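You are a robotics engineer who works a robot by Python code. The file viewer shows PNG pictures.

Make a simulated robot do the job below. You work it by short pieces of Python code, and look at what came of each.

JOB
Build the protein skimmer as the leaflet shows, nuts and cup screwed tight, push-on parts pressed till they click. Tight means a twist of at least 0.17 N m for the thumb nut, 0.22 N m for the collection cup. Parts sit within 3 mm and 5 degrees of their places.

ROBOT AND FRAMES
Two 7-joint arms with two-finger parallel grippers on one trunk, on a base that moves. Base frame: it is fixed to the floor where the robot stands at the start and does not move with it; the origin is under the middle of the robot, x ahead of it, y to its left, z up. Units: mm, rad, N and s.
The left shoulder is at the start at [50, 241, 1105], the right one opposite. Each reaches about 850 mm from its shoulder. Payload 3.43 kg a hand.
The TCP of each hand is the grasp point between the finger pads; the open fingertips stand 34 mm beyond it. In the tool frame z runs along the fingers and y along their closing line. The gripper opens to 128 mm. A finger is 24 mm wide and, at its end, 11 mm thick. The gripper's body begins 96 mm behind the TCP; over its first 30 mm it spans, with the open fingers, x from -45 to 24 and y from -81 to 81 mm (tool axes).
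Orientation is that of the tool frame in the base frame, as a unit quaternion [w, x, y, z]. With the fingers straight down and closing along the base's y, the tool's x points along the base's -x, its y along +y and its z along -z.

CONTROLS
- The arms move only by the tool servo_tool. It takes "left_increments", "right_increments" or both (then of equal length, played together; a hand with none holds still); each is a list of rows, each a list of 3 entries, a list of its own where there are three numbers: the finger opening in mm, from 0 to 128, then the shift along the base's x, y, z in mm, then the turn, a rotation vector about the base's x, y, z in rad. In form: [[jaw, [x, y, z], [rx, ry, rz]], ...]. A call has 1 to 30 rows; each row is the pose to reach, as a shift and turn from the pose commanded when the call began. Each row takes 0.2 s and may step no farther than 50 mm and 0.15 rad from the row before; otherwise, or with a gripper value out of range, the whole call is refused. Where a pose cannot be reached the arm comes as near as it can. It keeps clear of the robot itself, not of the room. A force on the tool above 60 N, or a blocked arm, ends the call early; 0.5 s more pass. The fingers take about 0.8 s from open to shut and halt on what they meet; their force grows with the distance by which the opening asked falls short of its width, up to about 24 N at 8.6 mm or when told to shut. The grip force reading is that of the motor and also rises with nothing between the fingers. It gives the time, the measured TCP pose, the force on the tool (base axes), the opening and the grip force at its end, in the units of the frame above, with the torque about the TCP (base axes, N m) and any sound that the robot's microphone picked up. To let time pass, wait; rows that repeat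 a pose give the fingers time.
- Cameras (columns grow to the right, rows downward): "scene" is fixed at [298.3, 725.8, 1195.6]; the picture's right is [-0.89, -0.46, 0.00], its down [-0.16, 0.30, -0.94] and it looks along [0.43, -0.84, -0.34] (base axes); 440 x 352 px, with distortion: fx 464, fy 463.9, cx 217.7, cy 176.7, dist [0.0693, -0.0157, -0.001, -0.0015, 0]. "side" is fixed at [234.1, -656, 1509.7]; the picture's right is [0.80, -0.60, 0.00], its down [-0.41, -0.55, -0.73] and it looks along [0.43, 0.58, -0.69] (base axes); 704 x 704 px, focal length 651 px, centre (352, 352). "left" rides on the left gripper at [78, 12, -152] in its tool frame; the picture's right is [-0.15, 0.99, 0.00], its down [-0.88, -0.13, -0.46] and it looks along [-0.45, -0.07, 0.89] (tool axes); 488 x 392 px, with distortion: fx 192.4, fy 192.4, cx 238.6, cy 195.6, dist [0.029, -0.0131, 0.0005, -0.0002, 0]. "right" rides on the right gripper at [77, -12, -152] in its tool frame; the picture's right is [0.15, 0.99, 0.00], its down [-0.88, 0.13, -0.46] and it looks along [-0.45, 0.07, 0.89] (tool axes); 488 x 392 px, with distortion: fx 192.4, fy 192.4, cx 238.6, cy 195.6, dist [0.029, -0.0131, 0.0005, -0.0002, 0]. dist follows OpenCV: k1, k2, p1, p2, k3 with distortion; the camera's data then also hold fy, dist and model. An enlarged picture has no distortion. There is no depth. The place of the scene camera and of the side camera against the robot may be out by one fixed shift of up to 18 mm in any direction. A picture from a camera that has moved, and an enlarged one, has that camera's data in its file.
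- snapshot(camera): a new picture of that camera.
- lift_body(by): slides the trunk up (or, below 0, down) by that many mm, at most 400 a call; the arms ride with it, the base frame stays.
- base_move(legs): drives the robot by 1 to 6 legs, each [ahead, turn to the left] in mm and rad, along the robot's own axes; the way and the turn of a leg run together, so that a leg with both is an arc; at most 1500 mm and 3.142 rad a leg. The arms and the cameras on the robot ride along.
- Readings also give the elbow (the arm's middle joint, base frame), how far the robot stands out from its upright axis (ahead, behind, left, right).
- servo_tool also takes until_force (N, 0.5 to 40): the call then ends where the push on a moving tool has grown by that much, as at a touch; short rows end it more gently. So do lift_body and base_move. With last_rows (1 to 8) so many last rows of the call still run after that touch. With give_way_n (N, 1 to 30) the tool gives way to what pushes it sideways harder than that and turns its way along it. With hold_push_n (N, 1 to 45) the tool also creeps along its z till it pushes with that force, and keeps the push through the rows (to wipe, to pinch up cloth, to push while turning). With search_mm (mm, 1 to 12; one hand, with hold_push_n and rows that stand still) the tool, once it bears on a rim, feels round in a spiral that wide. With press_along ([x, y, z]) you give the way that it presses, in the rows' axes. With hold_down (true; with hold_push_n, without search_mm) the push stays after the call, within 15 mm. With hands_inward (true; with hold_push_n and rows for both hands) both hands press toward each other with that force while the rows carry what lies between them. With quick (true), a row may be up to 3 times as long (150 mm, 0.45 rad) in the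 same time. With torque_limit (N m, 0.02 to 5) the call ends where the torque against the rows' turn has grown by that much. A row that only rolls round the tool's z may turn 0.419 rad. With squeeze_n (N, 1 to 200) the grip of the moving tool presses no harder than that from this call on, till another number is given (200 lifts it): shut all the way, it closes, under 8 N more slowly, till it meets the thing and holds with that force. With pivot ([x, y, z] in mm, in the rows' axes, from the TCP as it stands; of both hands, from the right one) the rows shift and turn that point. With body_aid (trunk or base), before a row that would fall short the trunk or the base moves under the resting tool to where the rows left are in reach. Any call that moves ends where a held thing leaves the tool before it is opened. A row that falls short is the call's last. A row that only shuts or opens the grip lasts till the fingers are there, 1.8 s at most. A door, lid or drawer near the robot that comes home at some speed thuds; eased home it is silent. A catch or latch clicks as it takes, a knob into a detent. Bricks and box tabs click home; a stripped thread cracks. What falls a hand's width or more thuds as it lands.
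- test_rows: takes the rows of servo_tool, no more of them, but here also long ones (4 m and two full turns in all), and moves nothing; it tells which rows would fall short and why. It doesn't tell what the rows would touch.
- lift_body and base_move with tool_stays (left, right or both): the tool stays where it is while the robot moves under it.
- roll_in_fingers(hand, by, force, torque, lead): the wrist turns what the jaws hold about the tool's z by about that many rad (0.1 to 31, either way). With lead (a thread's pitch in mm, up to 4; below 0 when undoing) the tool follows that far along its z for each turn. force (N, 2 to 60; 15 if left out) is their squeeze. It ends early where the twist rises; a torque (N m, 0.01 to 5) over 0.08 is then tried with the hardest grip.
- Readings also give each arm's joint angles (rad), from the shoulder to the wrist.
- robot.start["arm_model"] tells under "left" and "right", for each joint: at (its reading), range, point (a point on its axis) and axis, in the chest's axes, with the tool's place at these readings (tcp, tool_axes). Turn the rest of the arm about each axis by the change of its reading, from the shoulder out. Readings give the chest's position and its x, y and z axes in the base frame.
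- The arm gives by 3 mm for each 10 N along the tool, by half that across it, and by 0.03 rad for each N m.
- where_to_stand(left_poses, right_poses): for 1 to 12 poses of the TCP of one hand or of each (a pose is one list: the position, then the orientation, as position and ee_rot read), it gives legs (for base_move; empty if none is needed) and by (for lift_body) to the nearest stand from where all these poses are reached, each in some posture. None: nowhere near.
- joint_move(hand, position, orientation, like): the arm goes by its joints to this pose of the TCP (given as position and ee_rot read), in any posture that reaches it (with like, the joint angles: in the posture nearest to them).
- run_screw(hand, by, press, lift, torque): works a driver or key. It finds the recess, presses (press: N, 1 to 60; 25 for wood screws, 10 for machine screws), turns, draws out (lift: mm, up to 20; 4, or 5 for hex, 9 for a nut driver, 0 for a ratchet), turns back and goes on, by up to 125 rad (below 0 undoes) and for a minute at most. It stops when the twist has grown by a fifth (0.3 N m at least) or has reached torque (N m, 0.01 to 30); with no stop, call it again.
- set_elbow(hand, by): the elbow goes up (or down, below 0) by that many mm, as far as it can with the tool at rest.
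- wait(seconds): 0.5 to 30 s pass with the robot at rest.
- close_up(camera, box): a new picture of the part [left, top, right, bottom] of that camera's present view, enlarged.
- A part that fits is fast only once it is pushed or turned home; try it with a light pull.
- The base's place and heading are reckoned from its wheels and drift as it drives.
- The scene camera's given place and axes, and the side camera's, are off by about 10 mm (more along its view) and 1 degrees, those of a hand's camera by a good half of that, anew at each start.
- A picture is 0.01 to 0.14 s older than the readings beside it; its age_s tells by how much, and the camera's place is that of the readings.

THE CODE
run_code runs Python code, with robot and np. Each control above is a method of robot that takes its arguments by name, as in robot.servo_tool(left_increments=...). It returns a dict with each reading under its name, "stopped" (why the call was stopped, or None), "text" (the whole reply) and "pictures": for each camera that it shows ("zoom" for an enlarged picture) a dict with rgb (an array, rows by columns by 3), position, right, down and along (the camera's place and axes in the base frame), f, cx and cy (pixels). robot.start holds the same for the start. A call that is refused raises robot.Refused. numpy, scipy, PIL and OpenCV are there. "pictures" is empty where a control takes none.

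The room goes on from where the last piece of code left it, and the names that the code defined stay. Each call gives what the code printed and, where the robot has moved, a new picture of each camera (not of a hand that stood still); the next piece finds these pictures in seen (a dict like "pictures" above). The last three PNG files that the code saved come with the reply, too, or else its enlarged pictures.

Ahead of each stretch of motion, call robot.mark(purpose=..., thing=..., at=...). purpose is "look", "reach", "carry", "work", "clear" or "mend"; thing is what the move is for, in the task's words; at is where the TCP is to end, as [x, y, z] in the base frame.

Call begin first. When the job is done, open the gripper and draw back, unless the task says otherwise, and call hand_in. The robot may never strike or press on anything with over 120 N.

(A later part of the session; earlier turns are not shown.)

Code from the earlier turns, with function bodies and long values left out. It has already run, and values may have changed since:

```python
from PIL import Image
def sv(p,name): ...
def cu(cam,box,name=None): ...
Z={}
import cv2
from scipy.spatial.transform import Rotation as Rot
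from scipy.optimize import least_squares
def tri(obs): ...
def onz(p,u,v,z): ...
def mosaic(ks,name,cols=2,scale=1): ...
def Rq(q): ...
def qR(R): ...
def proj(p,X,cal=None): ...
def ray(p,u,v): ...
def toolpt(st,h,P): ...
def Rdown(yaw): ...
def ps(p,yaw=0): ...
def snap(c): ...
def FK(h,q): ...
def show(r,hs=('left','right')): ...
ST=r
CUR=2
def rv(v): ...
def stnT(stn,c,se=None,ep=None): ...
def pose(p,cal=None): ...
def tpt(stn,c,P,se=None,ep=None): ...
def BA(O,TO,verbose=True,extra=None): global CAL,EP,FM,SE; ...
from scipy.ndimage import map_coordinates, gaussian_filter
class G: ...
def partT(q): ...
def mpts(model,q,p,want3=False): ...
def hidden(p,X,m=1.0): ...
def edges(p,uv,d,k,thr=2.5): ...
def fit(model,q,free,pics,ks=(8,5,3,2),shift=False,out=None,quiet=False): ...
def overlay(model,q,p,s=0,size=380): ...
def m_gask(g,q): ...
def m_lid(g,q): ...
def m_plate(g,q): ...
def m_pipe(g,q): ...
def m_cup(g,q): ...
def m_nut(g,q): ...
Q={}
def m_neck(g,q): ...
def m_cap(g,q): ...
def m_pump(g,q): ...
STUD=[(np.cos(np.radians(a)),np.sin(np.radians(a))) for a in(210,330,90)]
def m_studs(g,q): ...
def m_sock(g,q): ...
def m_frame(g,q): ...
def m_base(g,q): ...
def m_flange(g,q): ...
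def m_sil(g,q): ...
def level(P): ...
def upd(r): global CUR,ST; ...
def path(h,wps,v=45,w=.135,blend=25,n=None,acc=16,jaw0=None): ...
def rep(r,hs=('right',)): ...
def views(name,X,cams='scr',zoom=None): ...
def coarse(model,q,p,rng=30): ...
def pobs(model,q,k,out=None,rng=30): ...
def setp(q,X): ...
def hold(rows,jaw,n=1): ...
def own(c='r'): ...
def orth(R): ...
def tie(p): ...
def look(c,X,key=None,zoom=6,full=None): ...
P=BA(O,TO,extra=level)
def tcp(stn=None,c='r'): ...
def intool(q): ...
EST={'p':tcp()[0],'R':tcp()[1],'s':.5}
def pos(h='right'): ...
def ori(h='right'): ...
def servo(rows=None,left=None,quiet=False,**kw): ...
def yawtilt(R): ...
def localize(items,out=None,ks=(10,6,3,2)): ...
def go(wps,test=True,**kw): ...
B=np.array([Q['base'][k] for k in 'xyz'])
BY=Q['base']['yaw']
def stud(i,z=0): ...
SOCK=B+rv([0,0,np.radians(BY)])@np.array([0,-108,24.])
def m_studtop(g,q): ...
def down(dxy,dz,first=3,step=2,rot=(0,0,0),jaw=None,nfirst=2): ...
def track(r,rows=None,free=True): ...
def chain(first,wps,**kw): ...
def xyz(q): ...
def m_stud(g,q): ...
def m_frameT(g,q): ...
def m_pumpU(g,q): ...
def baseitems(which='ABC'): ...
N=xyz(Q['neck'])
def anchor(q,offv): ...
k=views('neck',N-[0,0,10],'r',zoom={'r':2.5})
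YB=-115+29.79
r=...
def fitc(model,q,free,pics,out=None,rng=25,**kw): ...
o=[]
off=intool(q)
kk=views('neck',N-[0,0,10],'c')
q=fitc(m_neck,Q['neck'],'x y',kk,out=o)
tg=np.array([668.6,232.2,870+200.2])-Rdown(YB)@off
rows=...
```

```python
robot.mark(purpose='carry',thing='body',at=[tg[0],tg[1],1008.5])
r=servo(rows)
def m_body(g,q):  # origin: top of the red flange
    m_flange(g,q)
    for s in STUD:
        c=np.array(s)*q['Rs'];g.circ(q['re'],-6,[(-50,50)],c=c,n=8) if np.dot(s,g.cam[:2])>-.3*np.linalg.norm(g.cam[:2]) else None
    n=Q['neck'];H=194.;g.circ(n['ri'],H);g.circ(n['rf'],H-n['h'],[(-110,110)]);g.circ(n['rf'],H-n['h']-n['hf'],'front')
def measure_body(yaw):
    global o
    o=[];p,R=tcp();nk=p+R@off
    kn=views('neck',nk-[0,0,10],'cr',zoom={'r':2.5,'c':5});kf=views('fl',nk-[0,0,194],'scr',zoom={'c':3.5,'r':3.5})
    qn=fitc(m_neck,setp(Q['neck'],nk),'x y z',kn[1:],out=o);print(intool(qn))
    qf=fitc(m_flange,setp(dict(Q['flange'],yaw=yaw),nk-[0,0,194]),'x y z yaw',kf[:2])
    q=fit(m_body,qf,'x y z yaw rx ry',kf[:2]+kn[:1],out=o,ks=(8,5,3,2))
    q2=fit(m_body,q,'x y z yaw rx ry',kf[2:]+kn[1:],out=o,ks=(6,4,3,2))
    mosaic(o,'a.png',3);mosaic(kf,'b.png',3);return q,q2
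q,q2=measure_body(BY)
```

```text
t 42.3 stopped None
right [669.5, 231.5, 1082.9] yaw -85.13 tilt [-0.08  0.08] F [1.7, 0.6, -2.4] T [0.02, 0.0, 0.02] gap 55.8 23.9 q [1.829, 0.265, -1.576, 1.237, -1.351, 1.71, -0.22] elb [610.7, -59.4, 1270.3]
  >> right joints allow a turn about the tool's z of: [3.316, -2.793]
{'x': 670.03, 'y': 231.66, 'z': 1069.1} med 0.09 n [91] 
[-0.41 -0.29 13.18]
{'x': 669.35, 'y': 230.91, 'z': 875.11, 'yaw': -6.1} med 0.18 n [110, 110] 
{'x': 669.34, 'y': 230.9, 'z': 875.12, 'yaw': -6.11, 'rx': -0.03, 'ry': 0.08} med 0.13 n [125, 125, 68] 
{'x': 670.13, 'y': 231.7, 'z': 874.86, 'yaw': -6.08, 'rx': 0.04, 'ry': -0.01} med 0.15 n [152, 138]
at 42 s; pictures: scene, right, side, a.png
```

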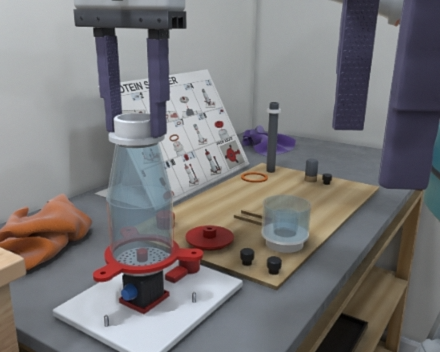

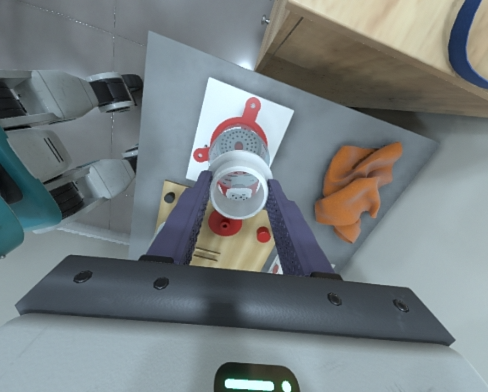

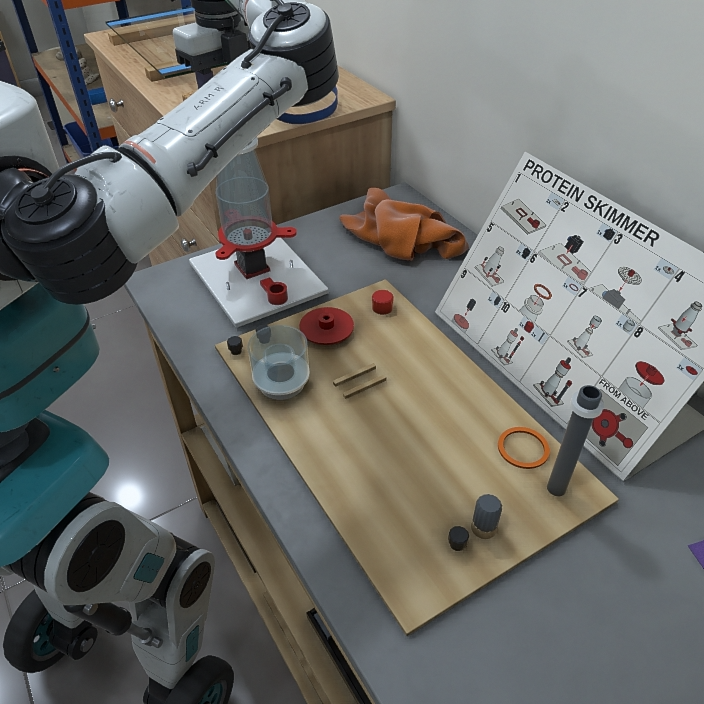

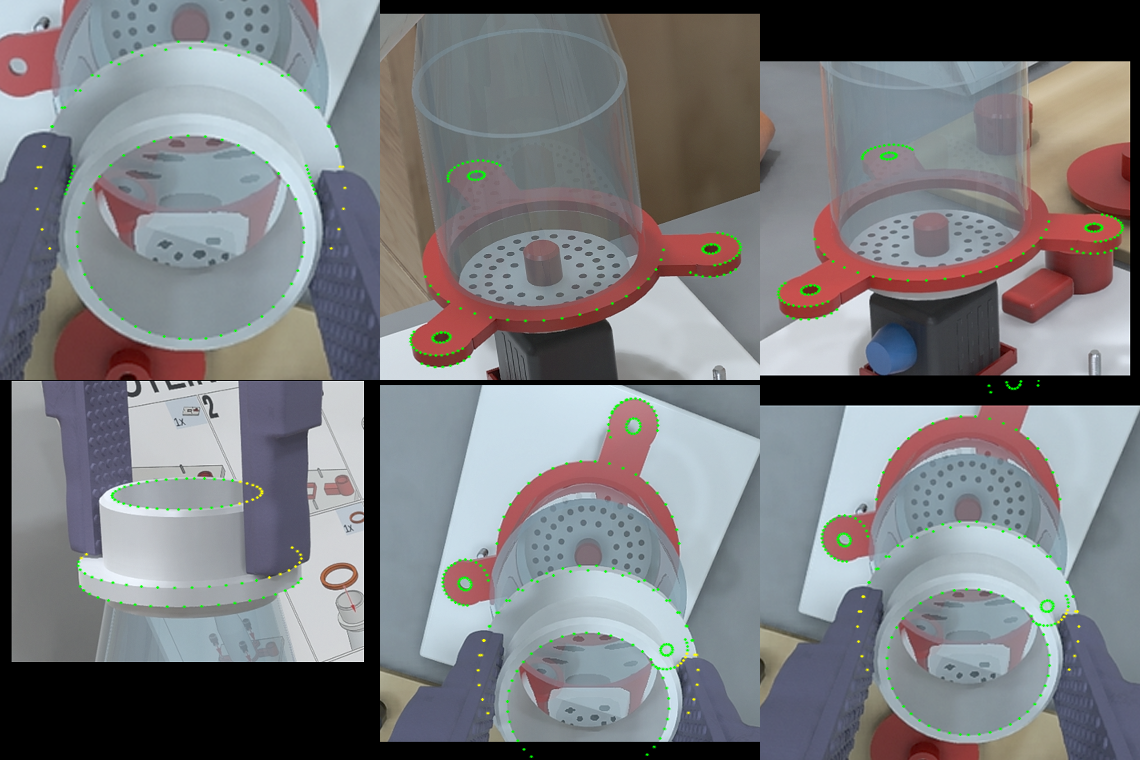

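```python
rows=[[0,[-.7,1.1,-3],[0,0,0]]]+[[0,[-.85,1.25,-z],[0,0,-.001]] for z in(9,18,28,38,47,53,55)]
r=servo(rows,until_force=None) if False else servo(rows)
q,q2=measure_body(BY)
qb=fit(m_studs,Q['base'],'x y z yaw',['s%d_fl'%CUR,'c%d_fl'%CUR],ks=(4,3,2))
```

```text
t 44.6 stopped None
right [667.3, 232.6, 1028.5] yaw -85.13 tilt [-0.25  0.07] F [0.1, -0.3, -2.3] T [-0.01, -0.01, -0.02] gap 55.8 24.1 q [1.744, 0.283, -1.614, 1.293, -1.407, 1.62, -0.197] elb [618.0, -64.6, 1245.0]
  >> right joints allow a turn about the tool's z of: [3.491, -2.793]
{'x': 668.19, 'y': 232.8, 'z': 1015.36} med 0.09 n [91] 
[-0.41 -0.25 13.25]
{'x': 669.0, 'y': 232.04, 'z': 821.29, 'yaw': -6.19} med 0.28 n [90, 93] 
{'x': 668.99, 'y': 232.06, 'z': 821.25, 'yaw': -6.14, 'rx': -0.01, 'ry': 0.12} med 0.13 n [105, 103, 67] 
{'x': 667.93, 'y': 232.75, 'z': 821.21, 'yaw': -6.04, 'rx': 0.01, 'ry': 0.09} med 0.14 n [153, 139] 
{'x': 668.57, 'y': 232.0, 'z': 795.29, 'yaw': -6.28} med 0.35 n [51, 59]
at 45 s; pictures: scene, right, side, a.png
```

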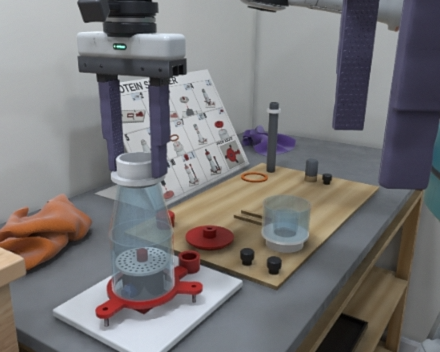

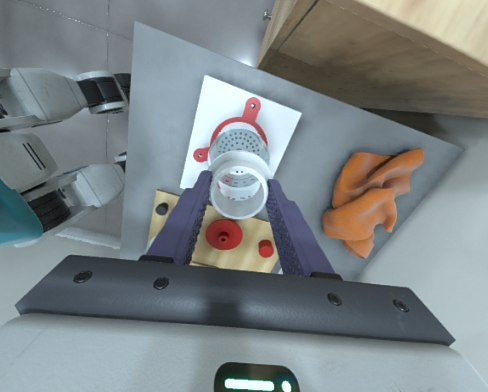

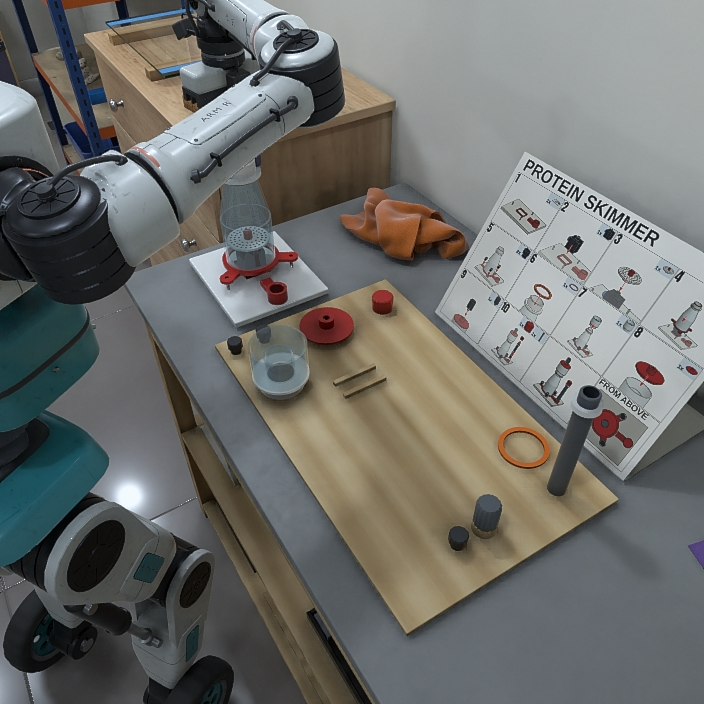

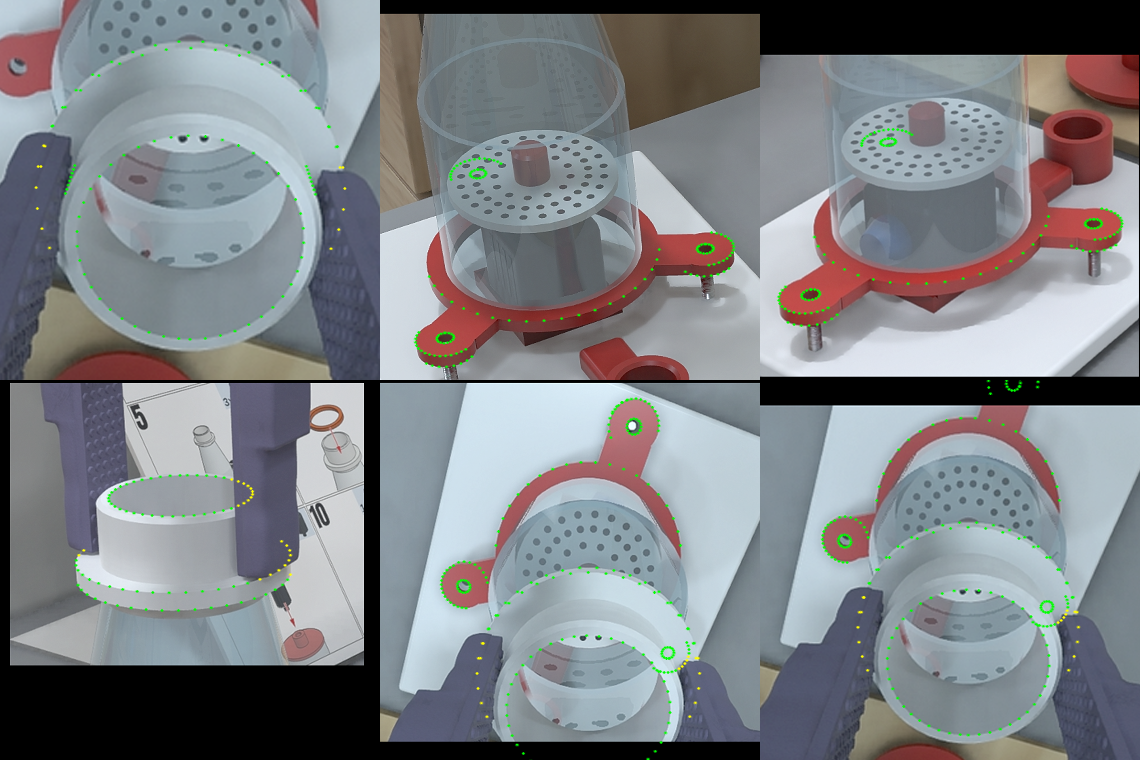

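```python
r=servo(down((-.55,.05),24,first=3,step=2.5),until_force=8)
q,q2=measure_body(BY)
```

```text
t 47.1 stopped None
right [668.5, 233.5, 1008.0] yaw -85.13 tilt [-0.08  0.08] F [-1.3, -0.1, 4.5] T [0.14, -0.06, 0.01] gap 55.8 24.0 q [1.71, 0.288, -1.63, 1.312, -1.431, 1.587, -0.187] elb [617.6, -64.0, 1238.1]
  >> right joints allow a turn about the tool's z of: [3.142, -2.793]
{'x': 668.18, 'y': 233.01, 'z': 995.02} med 0.12 n [91] 
[-0.4  -0.24 13.22]
{'x': 666.36, 'y': 236.59, 'z': 798.17, 'yaw': -6.52} med 0.67 n [49, 59] 
{'x': 666.04, 'y': 235.6, 'z': 798.77, 'yaw': -6.43, 'rx': 0.2, 'ry': -0.01} med 0.92 n [61, 54, 22] 
{'x': 668.14, 'y': 233.21, 'z': 801.27, 'yaw': -6.05, 'rx': -0.96, 'ry': -1.05} med 0.25 n [118, 99]
at 47 s; pictures: scene, right, side, a.png
```

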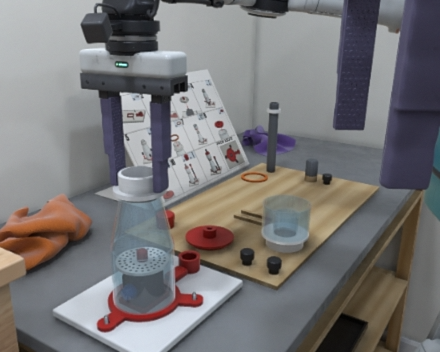

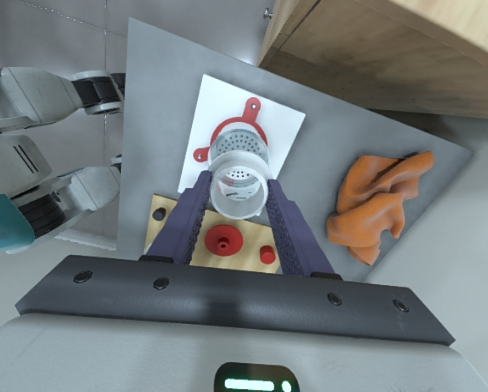

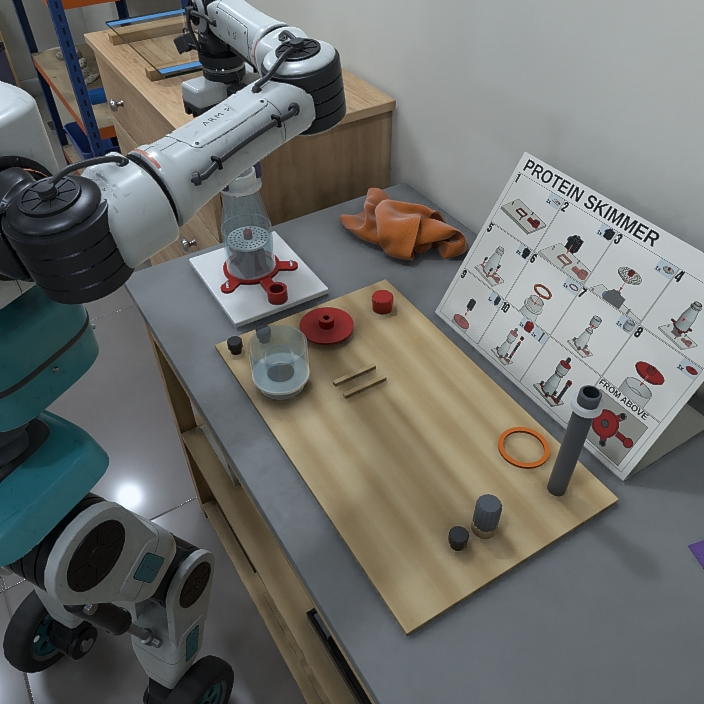

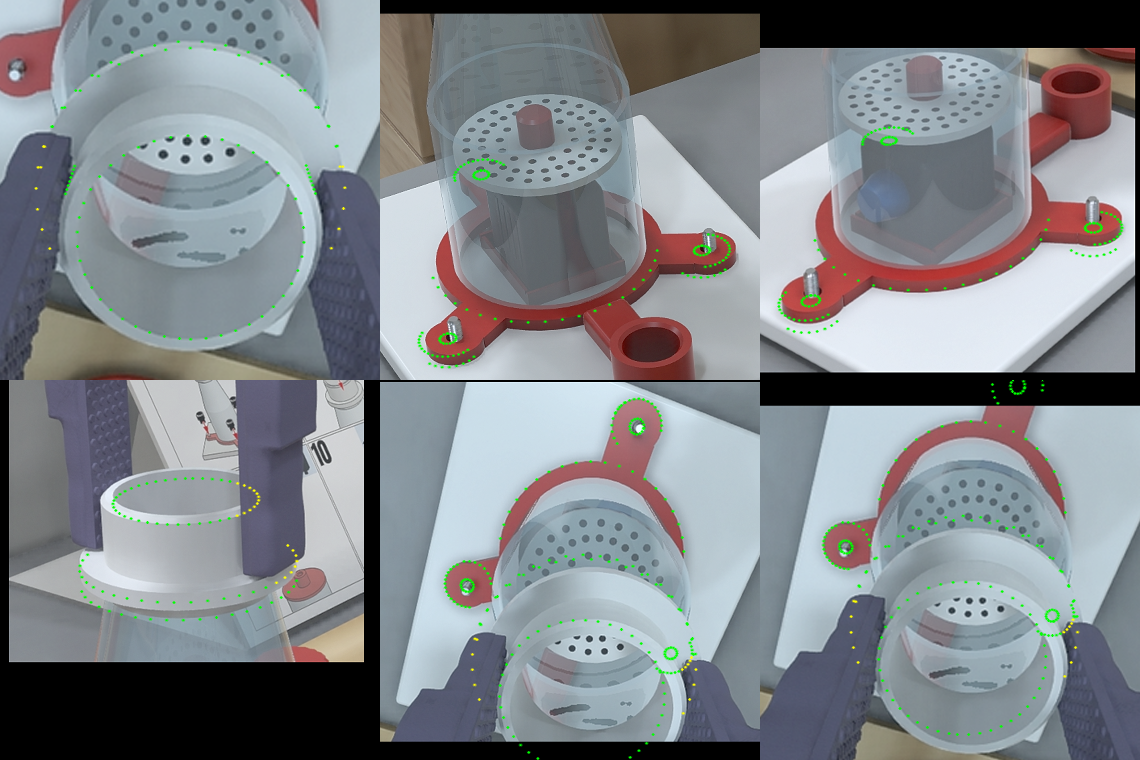

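```python
p,R=tcp()
kg=views('grip',p+R@[10,0,-150],'c',zoom={'c':2.4})[0]
def drawbox(k,boxes,stn=None,c='r',scale=2):
    pic=Z[k];im=cv2.resize((255*(pic['rgb']/255.)**.65).astype('uint8'),None,fx=scale,fy=scale,interpolation=cv2.INTER_CUBIC);p,R=tcp(pic['stn'],c)
    for (lo,hi),col in zip(boxes,[(0,255,0),(255,0,0),(0,128,255),(255,255,0),(255,0,255),(0,255,255)]*3):
        C=np.array([[(lo,hi)[i][0],(lo,hi)[j][1],(lo,hi)[l][2]] for i in(0,1) for j in(0,1) for l in(0,1)],float);uv=proj(pic,C@R.T+p)*scale
        for a in range(8):
            for b in(1,2,4):
                if not a&b: cv2.line(im,tuple(uv[a].astype(int).tolist()),tuple(uv[a|b].astype(int).tolist()),col,1,cv2.LINE_AA)
    return im
GB=[([-20,-81,-122],[20,81,-96]),([-30,-76,-160],[30,76,-122]),([-45,-10,-150],[-20,35,-105]),([62,-33,-185],[100,10,-140])]
Image.fromarray(drawbox(kg,GB)).save('a.png')
Image.fromarray(drawbox('s0',GB,scale=3)[500:1400,0:700]).save('b.png')
Image.fromarray(drawbox('s3_fing',GB,scale=1)).save('c.png')
```

```text
at 47 s; pictures: a.png, b.png, c.png
```

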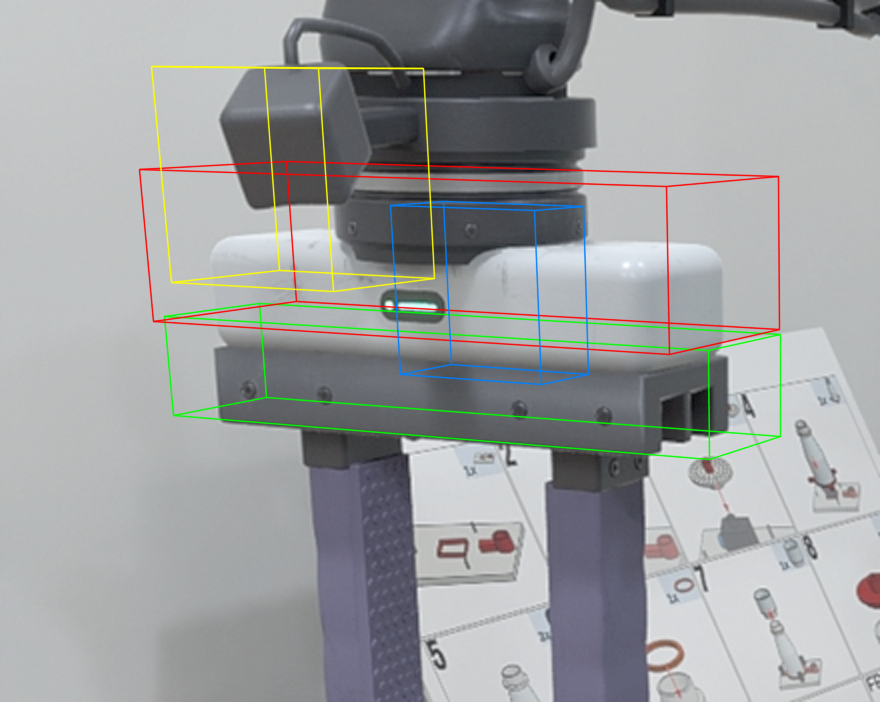

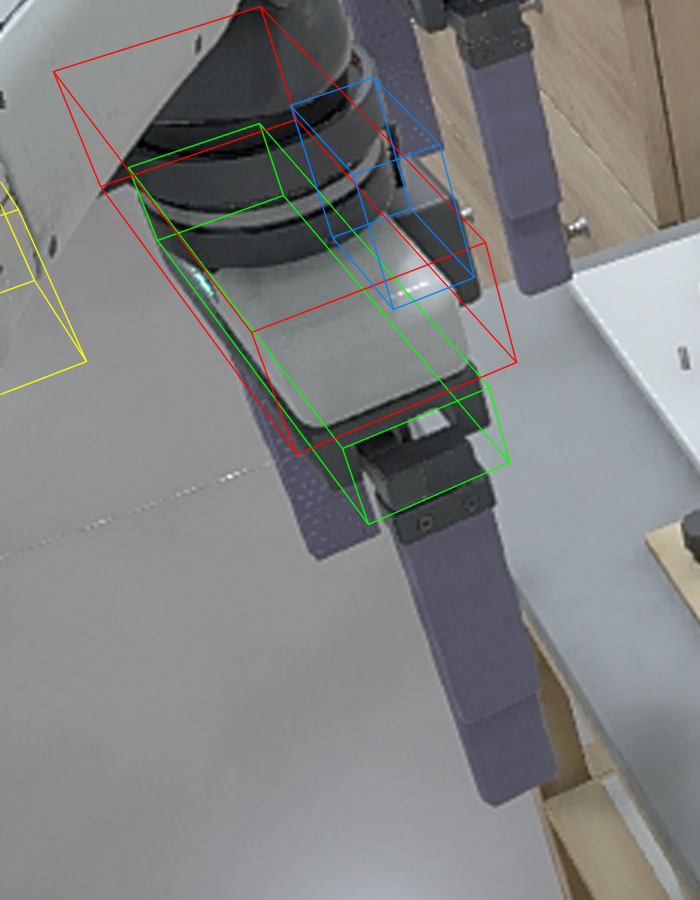

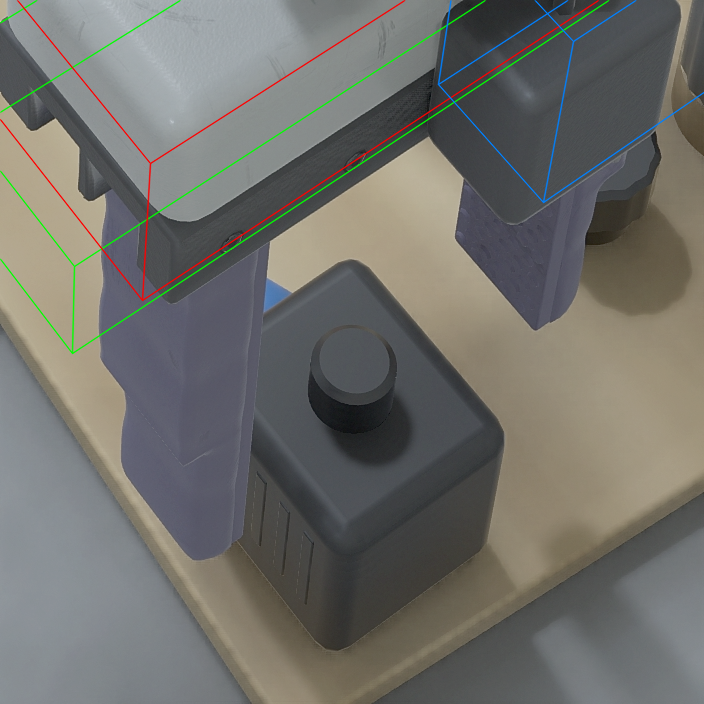

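```python
def m_prof(g,q):
    g.sil(q['r'],12,q['h']-5,n=14);g.circ(q['r'],q['h'],'front')
    d=g.cam[:2];a0=np.arctan2(d[1],d[0])
    for s in(-1,1):
        a=a0+s*np.arccos(40/np.linalg.norm(d));u=np.array([np.cos(a),np.sin(a)])
        if g.c=='c': g.seg([*(u*q['r']),q['h']],[*(u*q['r2']),166],n=20)
o=[];q=fit(m_prof,dict(x=600.9,y=-254.9,z=788.8,r=44.5,h=98,r2=29),'r h r2',['s_body','c2_sil','c2_bodyt'],ks=(12,8,5,3),out=o)
mosaic(o,'a.png',3)
def boxpts(lo,hi,s=3):
    ax=[np.linspace(a,b,max(2,int((b-a)/s)+1)) for a,b in zip(lo,hi)];G_=np.stack(np.meshgrid(*ax,indexing='ij'),-1).reshape(-1,3)
    return G_[((G_==lo)|(G_==hi)).any(1)]
def cylpts(r,z0,z1):
    a,z=np.meshgrid(np.linspace(0,2*np.pi,60),np.linspace(z0,z1,15));return np.stack([r*np.cos(a),r*np.sin(a),z],-1).reshape(-1,3)
def grip_parts(gap):
    g=gap/2
    return {'tip':np.r_[boxpts([-12,g,0],[12,g+11.5,34]),boxpts([-12,-g-11.5,0],[12,-g,34])],'fing':np.r_[boxpts([-12.5,g,-96],[12.5,g+17,0]),boxpts([-12.5,-g-17,-96],[12.5,-g,0])],
      'house':boxpts([-24,-66,-145],[24,66,-96]),'box':boxpts([-45,-19,-140],[-22,19,-96]),'wrist':np.r_[cylpts(36,-186,-144),cylpts(50,-280,-186)],'cam':boxpts([30,-32,-188],[106,5,-148])}
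def bodyr(z): return np.interp(z,[0,6,6.1,q['h'],166,171.9,172,178,178.1,200,200.1],[53,53,q['r'],q['r'],q['r2'],q['r2'],36,36,28,28,-100])
BP=dict(q)
def bodyr(z): return np.interp(z,[0,6,6.1,BP['h'],166,171.9,172,178,178.1,200,200.1],[53,53,BP['r'],BP['r'],BP['r2'],BP['r2'],36,36,28,28,-100])
def Rtilt(az,al):
    """tool x (camera side) toward azimuth az; the hand leans that way by al degrees"""
    return rv([0,0,np.radians(az)])@rv([0,np.radians(al),0])@np.diag([1.,-1,-1])
def nutpose(c,ztop,az,al,gp):
    """gp: the nut's top centre in the tool frame"""
    R=Rtilt(az,al);return np.array([c[0],c[1],ztop])-R@np.array(gp,float),R
for al in(8,10,12,15):
    for be in(0,30,45,52,60):
        p,R=nutpose(stud(0),825.1,210+BY+be,al,[-4.5,0,22]);d={}
        for n,X in grip_parts(31).items():
            W=X@R.T+p-B;d[n]=round(float((np.hypot(W[:,0],W[:,1])-bodyr(W[:,2])).min()),1)
            if n=='tip': zm=W[:,2].min()
        print(al,be,d,round(zm,1))
```

```text
{'r': 44.77, 'h': 93.74, 'r2': 27.5} med 0.73 n [44, 69, 29] 
8 0 {'tip': 22.0, 'fing': 26.1, 'house': 38.5, 'box': 17.4, 'wrist': 38.0, 'cam': 103.8} 15.8
8 30 {'tip': 11.1, 'fing': 14.6, 'house': 28.6, 'box': 11.0, 'wrist': 35.1, 'cam': 94.0} 15.8
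8 45 {'tip': 5.3, 'fing': 6.7, 'house': 16.9, 'box': 10.0, 'wrist': 31.7, 'cam': 84.0} 15.8
8 52 {'tip': 3.3, 'fing': 3.4, 'house': 10.1, 'box': 10.6, 'wrist': 29.7, 'cam': 78.7} 15.8
8 60 {'tip': 1.6, 'fing': 0.3, 'house': 1.5, 'box': 12.0, 'wrist': 27.2, 'cam': 72.1} 15.8
10 0 {'tip': 21.6, 'fing': 26.9, 'house': 43.5, 'box': 22.4, 'wrist': 43.9, 'cam': 109.5} 15.3
10 30 {'tip': 10.8, 'fing': 15.4, 'house': 33.6, 'box': 15.7, 'wrist': 40.6, 'cam': 99.7} 15.3
10 45 {'tip': 5.0, 'fing': 7.4, 'house': 21.9, 'box': 13.6, 'wrist': 36.7, 'cam': 89.6} 15.3
10 52 {'tip': 3.0, 'fing': 4.1, 'house': 15.1, 'box': 13.4, 'wrist': 34.5, 'cam': 84.2} 15.3
10 60 {'tip': 1.4, 'fing': 0.9, 'house': 6.6, 'box': 13.9, 'wrist': 31.5, 'cam': 77.5} 15.3
12 0 {'tip': 21.2, 'fing': 27.7, 'house': 48.0, 'box': 26.8, 'wrist': 49.8, 'cam': 115.1} 14.8
12 30 {'tip': 10.4, 'fing': 16.2, 'house': 38.1, 'box': 19.9, 'wrist': 46.2, 'cam': 105.3} 14.8
12 45 {'tip': 4.7, 'fing': 8.2, 'house': 26.4, 'box': 17.0, 'wrist': 41.8, 'cam': 95.1} 14.8
12 52 {'tip': 2.7, 'fing': 4.8, 'house': 19.6, 'box': 16.2, 'wrist': 39.2, 'cam': 89.6} 14.8
12 60 {'tip': 1.2, 'fing': 1.5, 'house': 11.0, 'box': 16.0, 'wrist': 35.8, 'cam': 82.8} 14.8
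15 0 {'tip': 20.7, 'fing': 28.8, 'house': 54.2, 'box': 34.3, 'wrist': 58.6, 'cam': 123.3} 14.1
15 30 {'tip': 9.9, 'fing': 17.4, 'house': 44.2, 'box': 27.0, 'wrist': 54.5, 'cam': 113.5} 14.1
15 45 {'tip': 4.3, 'fing': 9.3, 'house': 32.5, 'box': 23.0, 'wrist': 49.5, 'cam': 103.2} 14.1
15 52 {'tip': 2.3, 'fing': 5.8, 'house': 25.7, 'box': 21.4, 'wrist': 46.6, 'cam': 97.7} 14.1
15 60 {'tip': 0.9, 'fing': 2.3, 'house': 17.2, 'box': 20.1, 'wrist': 42.7, 'cam': 90.7} 14.1
at 47 s; pictures: a.png
```

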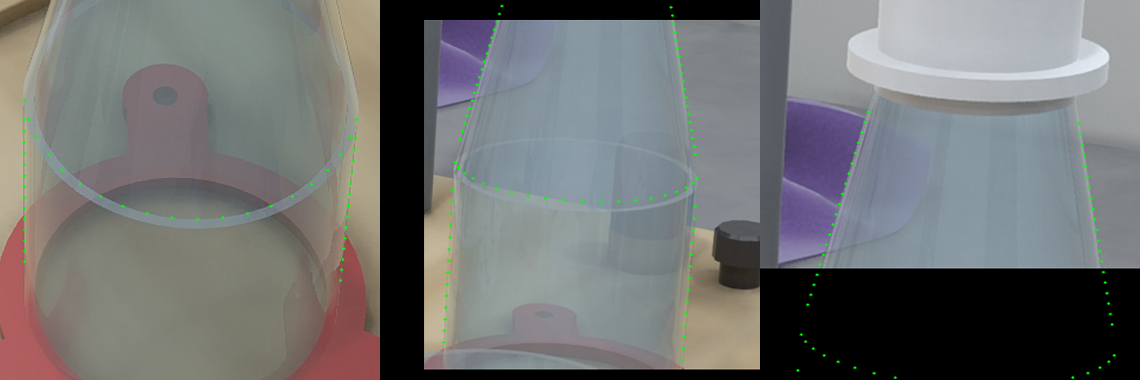

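```python
def phase(k,X,n=12,r=12):
    p=Z[k];a=np.radians(np.arange(0,360,2.));cam=pose(p)[0]-X;a0=np.arctan2(cam[1],cam[0])
    W=X+np.stack([r*np.cos(a),r*np.sin(a),-1.5+0*a],1);rs=np.arange(-1.2,2,.05)
    im=gaussian_filter(p['rgb'].astype('float32')[...,0],.7);e=[]
    for w,b in zip(W,a):
        uv=proj(p,w+np.outer(rs,[np.cos(b),np.sin(b),0]));v=map_coordinates(im,[uv[:,1],uv[:,0]],order=3);e.append(rs[np.argmax(np.gradient(v))])
    e=np.array(e);ok=np.cos(a-a0)<-.1;A=np.stack([a*0+1,np.cos(a),np.sin(a),np.cos(n*a),np.sin(n*a)],1);c=np.linalg.lstsq(A[ok],e[ok],rcond=None)[0]
    return round(r+c[0],2),round(np.hypot(c[3],c[4]),2),round(np.degrees(np.arctan2(c[4],c[3]))/n%(360/n),1)
for n,kk in [('nut1',['r2_nuts','s1_nuts']),('nut2',['r2_nuts']),('nut3',['s_pump','r3_nut3','r2_nut3'])]:
    print(n,[phase(k,P[n]) for k in kk])
AL=8;GP=np.array([-4.5,0,22.]);OUT=[210+BY,330+BY-360,90+BY]
def reach(p,R):
    c=np.array(ST['chest position']);A=np.array(ST['chest axes']);return round(float(np.linalg.norm(p+R@[0,0,-236]-(c+np.array([50,-241.1,0])@A))))
for i in range(3): print(i,[reach(*nutpose(stud(i),825,OUT[i]+b,AL,GP)) for b in(-45,-20,0,20,45)])
```

```text
nut1 [(np.float64(12.13), np.float64(0.22), np.float64(24.5)), (np.float64(11.97), np.float64(0.14), np.float64(25.0))]
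nut2 [(np.float64(12.11), np.float64(0.24), np.float64(24.7))]
nut3 [(np.float64(12.19), np.float64(0.24), np.float64(11.5)), (np.float64(12.22), np.float64(0.24), np.float64(12.2)), (np.float64(12.22), np.float64(0.23), np.float64(12.5))]
0 [441, 426, 417, 413, 415]
1 [515, 531, 545, 557, 567]
2 [615, 615, 610, 601, 586]
at 47 s; pictures: none, as the robot has not moved
```

```python
def testw(wps):
    p0,R0_=pos(),ori()
    return robot.test_rows(right_increments=[[30,(np.array(p)-p0).tolist(),Rot.from_matrix((Rdown(R) if np.isscalar(R) else R)@R0_.T).as_rotvec().tolist()] for p,R in wps])['text']
Q['nut1']=fit(m_nut,setp(Q['nut1'],P['nut1']),'x y z rt r rb H',['s1_nuts','c1_nuts'],ks=(4,3,2))
Q['nut2']=fit(m_nut,setp(Q['nut1'],P['nut2']),'x y z',['s1_nuts','c1_nuts'],ks=(4,3,2))
Q['nut3']=fit(m_nut,setp(Q['nut1'],P['nut3']),'x y z',['s1_nut3','c2_nut3'],ks=(4,3,2))
pg,Rg=nutpose(xyz(Q['nut1']),812.7,189.7,AL,GP);pa,Ra=nutpose(stud(0),838,OUT[0]+45,AL,GP);pb,Rb=nutpose(stud(0),825,OUT[0]-45,AL,GP)
print(pg,pa,pb)
print(testw([([668,232,1050],-85),([590,130,1035],-40),(pg+[0,0,80],Rg),(pg,Rg),(pg+[0,0,50],Rg),(pa,Ra),(pb,Rb),(pa,Ra)]))
```

```text
{'x': 532.77, 'y': 57.28, 'z': 812.81, 'rt': 11.55, 'r': 12.22, 'rb': 8.75, 'H': 23.99} med 0.26 n [50, 67] 
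{'x': 584.18, 'y': 52.65, 'z': 812.73} med 0.18 n [51, 67] 
{'x': 576.14, 'y': -416.56, 'z': 812.8} med 0.36 n [47, 67] 
[525.36  56.01 833.86] [598.08 195.24 859.16] [593.79 204.96 846.16]
every row is in reach
at 47 s; pictures: scene, side
```

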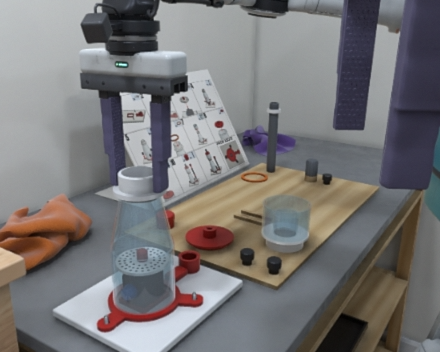

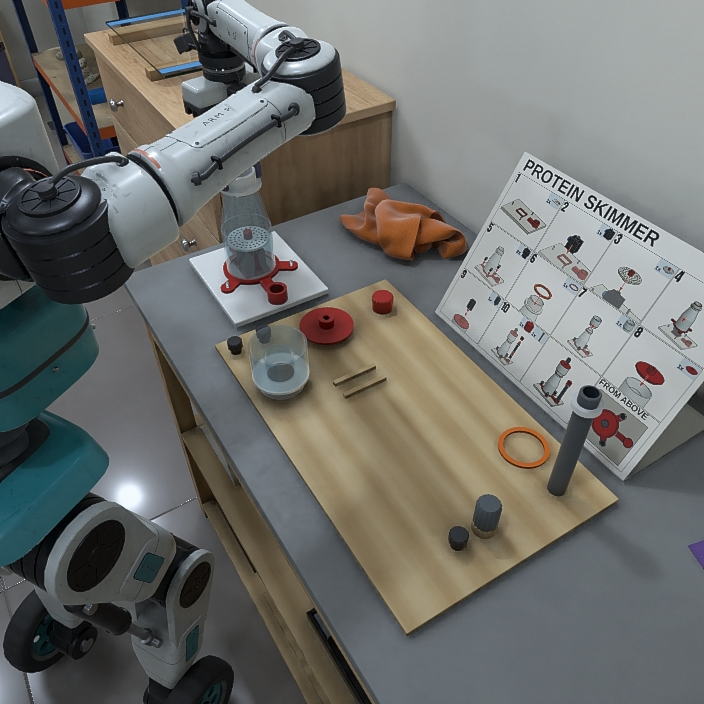

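```python
OBS={'cup':([553.6,-48.9],[0,871],[44,44]),'pipe':([738.5,-437],[0,954,954.1,962.5,962.6,979],[12.5,12.5,18,18,12.5,12.5]),'sil':([620,-420],[0,844],[17,17]),
 'body':(B[:2],795.1+np.array([0,6,6.1,94,166,171.9,172,178,178.1,200]),[53,53,45,45,28,28,36,36,28,28]),'sock':(SOCK[:2],[0,819],[18,18])}
def clear(rows,skip=(),verbose=False):
    best={}
    for i,(j,d,w) in enumerate(rows):
        p=pos()+d;R=rv(w)@ori()
        for n,X in grip_parts(j if j>0 else ST['right_finger_gap']).items():
            W=X@R.T+p
            for on,(c,zs,rs) in OBS.items():
                if on in skip: continue
                dr=np.hypot(W[:,0]-c[0],W[:,1]-c[1])-np.interp(W[:,2],zs,rs);dz=W[:,2]-zs[-1]
                dd=np.where(dz>0,np.hypot(np.maximum(dr,0),dz),dr).min()
                if dd<best.get(on,(1e9,))[0]: best[on]=(round(float(dd),1),i,n)
    print('clearance',{k:v for k,v in best.items() if v[0]<60});return min(v[0] for v in best.values())
robot.mark(purpose='clear',thing='body',at=[668.5,232.5,1008.5])
servo([[0,[0,0,3.5],[0,0,0]],[76,[0,0,3.5],[0,0,0]]])
rows=go([([667,231,1052],None,76),([580,120,1030],-45,55),(pg+[0,0,90],Rg,42),(pg+[0,0,20],Rg,42)],blend=12)
assert clear(rows)>4
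robot.mark(purpose='reach',thing='thumb nut',at=pg.tolist())
r=servo(rows)
def m_nutH(g,q):
    """a twelve-sided nut; yaw: a corner's direction"""
    a=np.radians(np.arange(13)*30.);V=np.stack([np.cos(a),np.sin(a),0*a],1);R=q.get('R',12.45)
    fr=[(g.cam-V[i]*R)@(V[i]+V[i+1])>0 for i in range(12)]
    for i in range(12):
        n=(V[i]+V[i+1]);n=n/np.linalg.norm(n)+[0,0,1];vis=(g.cam-V[i]*R)@n>0
        if not fr[i]:
            if vis: g.seg(V[i]*R-[0,0,1.5],V[i+1]*R-[0,0,1.5],5)
            else: g.seg(V[i]*(R-1.5),V[i+1]*(R-1.5),5)
        elif g.c!='c': g.seg(V[i]*(R-1.5),V[i+1]*(R-1.5),5);g.seg(V[i]*R-[0,0,1.5],V[i+1]*R-[0,0,1.5],5)
        if fr[i]!=fr[i-1]: g.seg(V[i]*R-[0,0,1.5],V[i]*R-[0,0,12],8)
    if np.hypot(*g.cam[:2])>.5*g.cam[2]: g.circ(8.85,-24,[(-60,60)])
    if g.c=='c': g.sil(8.85,-18,-24)
k=views('nut',xyz(Q['nut1'])-[0,0,10],'r',{'r':6});o=[]
QN=dict(setp({},xyz(Q['nut1'])),yaw=24.7,R=12.45)
QN=fit(m_nutH,QN,'x y z yaw R',['s1_nuts','c1_nuts'],out=o,ks=(4,3,2))
q=fitc(m_nutH,QN,'x y yaw',k,out=o);print(intool(q))
localize([(m_nutH,QN,k[0]),(m_cup,Q['cup'],views('cup',xyz(Q['cup'])-[0,0,30],'r',{'r':2.5})[0])],o,ks=(14,8,5,3,2))
mosaic(o,'a.png',3)
```

```text
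t 48.0 stopped None
right [668.1, 232.5, 1008.8] yaw -85.13 tilt [-0.17  0.16] F [-0.3, -0.5, 0.2] T [0.0, -0.05, 0.0] gap 76.5 0.1 q [1.712, 0.288, -1.628, 1.311, -1.431, 1.587, -0.188] elb [617.6, -64.0, 1238.1]
  >> right joints allow a turn about the tool's z of: [3.142, -2.793]
clearance {'cup': (26.2, 17, 'fing'), 'body': (8.8, 0, 'tip')}
t 52.0 stopped None
right [526.3, 56.3, 854.1] yaw 9.55 tilt [7.92 1.35] F [-0.3, 0.1, 0.6] T [0.01, 0.01, -0.03] gap 42.3 0.1 q [1.449, 0.777, -1.878, 2.346, -2.049, 1.407, -1.218] elb [615.1, -215.1, 1156.9]
  >> right joints allow a turn about the tool's z of: [4.712, -2.094]
{'x': 532.75, 'y': 57.38, 'z': 813.4, 'yaw': 24.29, 'R': 12.44} med 0.15 n [121, 77] 
Traceback (most recent call last):
  File "code47", line 38, in <module>
    q=fitc(m_nutH,QN,'x y yaw',k,out=o);print(intool(q))
  File "code39", line 6, in fitc
    return fit(model,setp(q,X),free,pics,out=out,**dict(dict(ks=(5,3,2,2)),**kw))
  File "code18", line 66, in fit
    s=least_squares(res,np.concatenate([q0,sh.ravel() if shift else []]),loss='cauchy',f_scale=max(.6,k/4),max_nfev=30)
  File "code18", line 64, in res
    r=[(((mpts(model,qq,p)+s-e)*n).sum(1))[ok] for p,(e,n,ok),s in zip(ps,E,S)]
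          ~~~~~~~~~~~~~~~~~~^~
ValueError: operands could not be broadcast together with shapes (116,2) (121,2)
at 52 s; pictures: scene, right, side, 244_zoom.png
```

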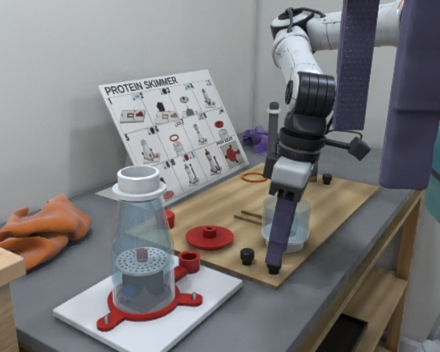

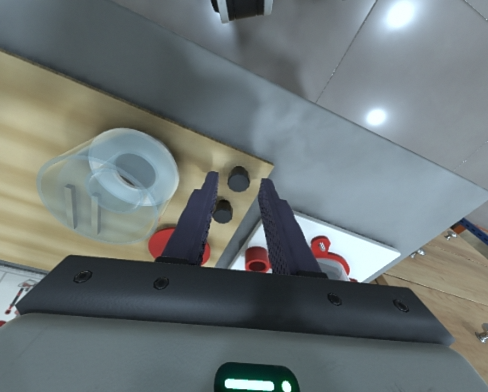

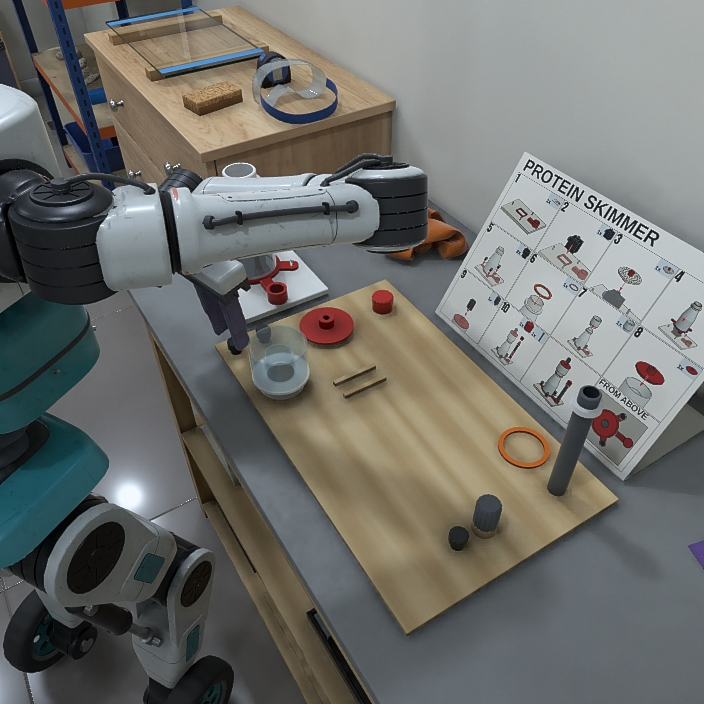

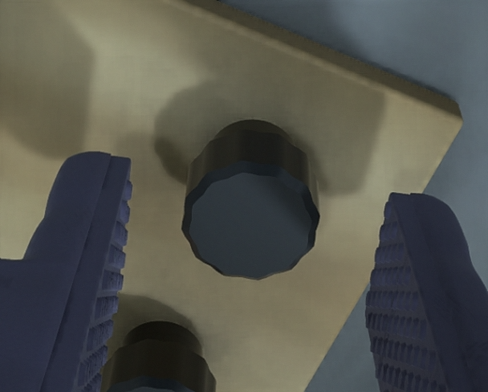

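```python
def mpts(model,q,p,want3=False,qc=None):
    R,t=partT(q);Rc,tc=(R,t) if qc is None else partT(qc);g=G(Rc.T@(pose(p)[0]-tc));g.c=p['cam'];model(g,q)
    X=np.concatenate([l[0] for l in g.L])@R.T+t;T=np.concatenate([l[1] for l in g.L])@R.T
    uv=proj(p,X)
    if not want3: return uv
    d=proj(p,X+.05*T)-uv;d/=np.linalg.norm(d,axis=1)[:,None]+1e-12
    return uv,d,X
def fit(model,q,free,pics,ks=(8,5,3,2),shift=False,out=None,quiet=False):
    q=dict(q);free=free.split();ps=[Z[p] for p in pics]
    for k in ks:
        E=[]
        for p in ps:
            uv,d,X=mpts(model,q,p,True);e,n,ok=edges(p,uv,d,k);E.append((e,n,ok&~hidden(p,X)))
        q0=np.array([q.get(f,0) for f in free],float)
        def res(x):
            qq=dict(q,**dict(zip(free,x)))
            return np.concatenate([(((mpts(model,qq,p,qc=q)-e)*n).sum(1))[ok] for p,(e,n,ok) in zip(ps,E)]+[.1*(x-q0)])
        s=least_squares(res,q0,loss='cauchy',f_scale=max(.6,k/4),max_nfev=30);q.update(zip(free,s.x))
    q['med']=float(np.median(abs(s.fun)));q['n']=[int(e[2].sum()) for e in E]
    if not quiet: print({f:round(float(q[f]),2) for f in free},'med %.2f'%q['med'],'n',q['n'])
    if out is not None:
        for p in ps: out.append(overlay(model,q,p))
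    return q
def m_nutH(g,q):
    """a nut with twelve ribs; yaw: a rib's direction"""
    a=np.radians(np.arange(25)*15.);U=np.stack([np.cos(a),np.sin(a),0*a],1);R=np.where(np.arange(25)%2,q['Rv'],q['R'])[:,None];ch=q['ch']
    V=U*R-[0,0,ch];T=U*(R-ch)
    for i in range(24):
        n=np.cross(V[i+1]-V[i],[0,0,1]);n/=np.linalg.norm(n);fr=(g.cam-V[i])@(U[i]+U[i+1])>0;vis=(g.cam-V[i])@(n+[0,0,1])>0
        if not fr: g.seg(*((V[i],V[i+1]) if vis else (T[i],T[i+1])),3)
        elif g.c!='c': g.seg(V[i],V[i+1],2)
    g.sil(q['R']-.15,-2,-12,n=4)
    if np.hypot(*g.cam[:2])>.5*g.cam[2]: g.circ(q['rb'],-q['H'],[(-50,50)])
    if g.c=='c': g.sil(q['rb'],-18,-24)
o=[];QN=fit(m_nutH,dict(QN,Rv=11.8,R=12.6,ch=1.5,rb=8.85,H=24.3),'x y z yaw R Rv ch rb H',['s1_nuts','c1_nuts'],out=o,ks=(4,3,2))
q=fitc(m_nutH,QN,'x y yaw',k,out=o);print(intool(q))
q=fit(m_nutH,q,'x y z yaw',k,ks=(3,2));print(intool(q))
localize([(m_nutH,QN,k[0]),(m_cup,Q['cup'],views('cup',xyz(Q['cup'])-[0,0,30],'r',{'r':2.5})[0])],o,ks=(14,8,5,3,2))
print(intool(QN))
mosaic(o,'a.png',3)
```

```text
{'x': 532.74, 'y': 57.37, 'z': 813.56, 'yaw': 24.44, 'R': 12.46, 'Rv': 11.96, 'ch': 1.6, 'rb': 8.76, 'H': 24.72} med 0.11 n [80, 72]
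{'x': 532.55, 'y': 57.59, 'yaw': 24.28} med 0.32 n [80]
[-0.63 -0.31 41.09]
{'x': 532.19, 'y': 57.48, 'z': 814.17, 'yaw': 24.25} med 0.27 n [81]
[-0.35 -0.35 40.43]
localized [526.29  56.6  854.2 ] (9.7, array([8.04, 1.33])) was [525.78  56.14 853.97] med 0.20 [80, 122]
[-0.65 -0.3  41.15]
at 52 s; pictures: a.png
```

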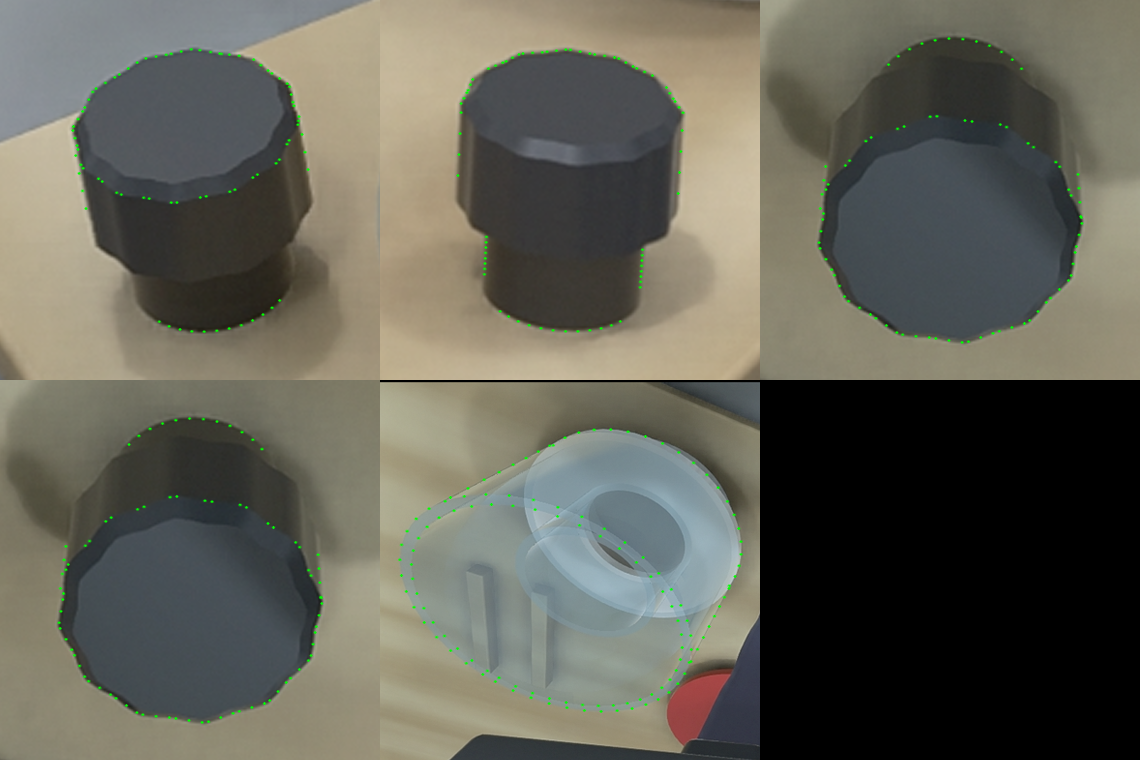

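```python
GP=np.array([-4.5,0,21.])
pg,Rg=nutpose(xyz(QN),QN['z'],189.4,AL,GP)
r=servo(hold(path('right',[(pg,Rg,36)]),0,1))
assert 22<r['right_finger_gap']<26
o=[];k=views('nut',xyz(QN)-[0,0,10],'r',{'r':6});q=fitc(m_nutH,QN,'x y yaw',k,out=o,rng=12);gp=intool(q);print(gp)
pa,Ra=nutpose(stud(0),840.2,OUT[0]+45,AL,gp)
rows=go([(pg+[0,2,45],None,0),(pa+[-22,-22,22],Ra,0),(pa+[0,0,10],Ra,0),(pa,Ra,0)],blend=6,acc=12)
assert clear(rows)>4
robot.mark(purpose='carry',thing='thumb nut',at=(pa-[0,0,5]).tolist())
r=servo(rows)
```

```text
t 53.3 stopped None
right [524.5, 57.5, 834.1] yaw 9.09 tilt [8.05 1.21] F [-0.4, 0.6, -0.7] T [0.0, -0.01, -0.03] gap 23.7 23.6 q [1.401, 0.764, -1.904, 2.316, -2.112, 1.382, -1.204] elb [616.6, -212.7, 1144.7]
  >> right joints allow a turn about the tool's z of: [4.712, -2.094]
{'x': 532.94, 'y': 57.91, 'yaw': 24.26} med 0.58 n [59]
[-5.22 -0.11 21.28]
clearance {'cup': (36.0, 0, 'fing'), 'body': (7.6, 13, 'tip'), 'sock': (50.2, 13, 'tip')}
t 56.5 stopped None
right [598.1, 194.1, 860.8] yaw 68.60 tilt [2.94 7.26] F [-0.1, 0.1, 0.2] T [0.02, 0.01, 0.02] gap 23.7 24.2 q [1.504, 0.485, -1.813, 1.801, -1.777, 1.206, -2.531] elb [628.5, -122.4, 1174.1]
  >> right joints allow a turn about the tool's z of: [6.109, -0.349]
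at 57 s; pictures: scene, right, side, 250_zoom.png
```

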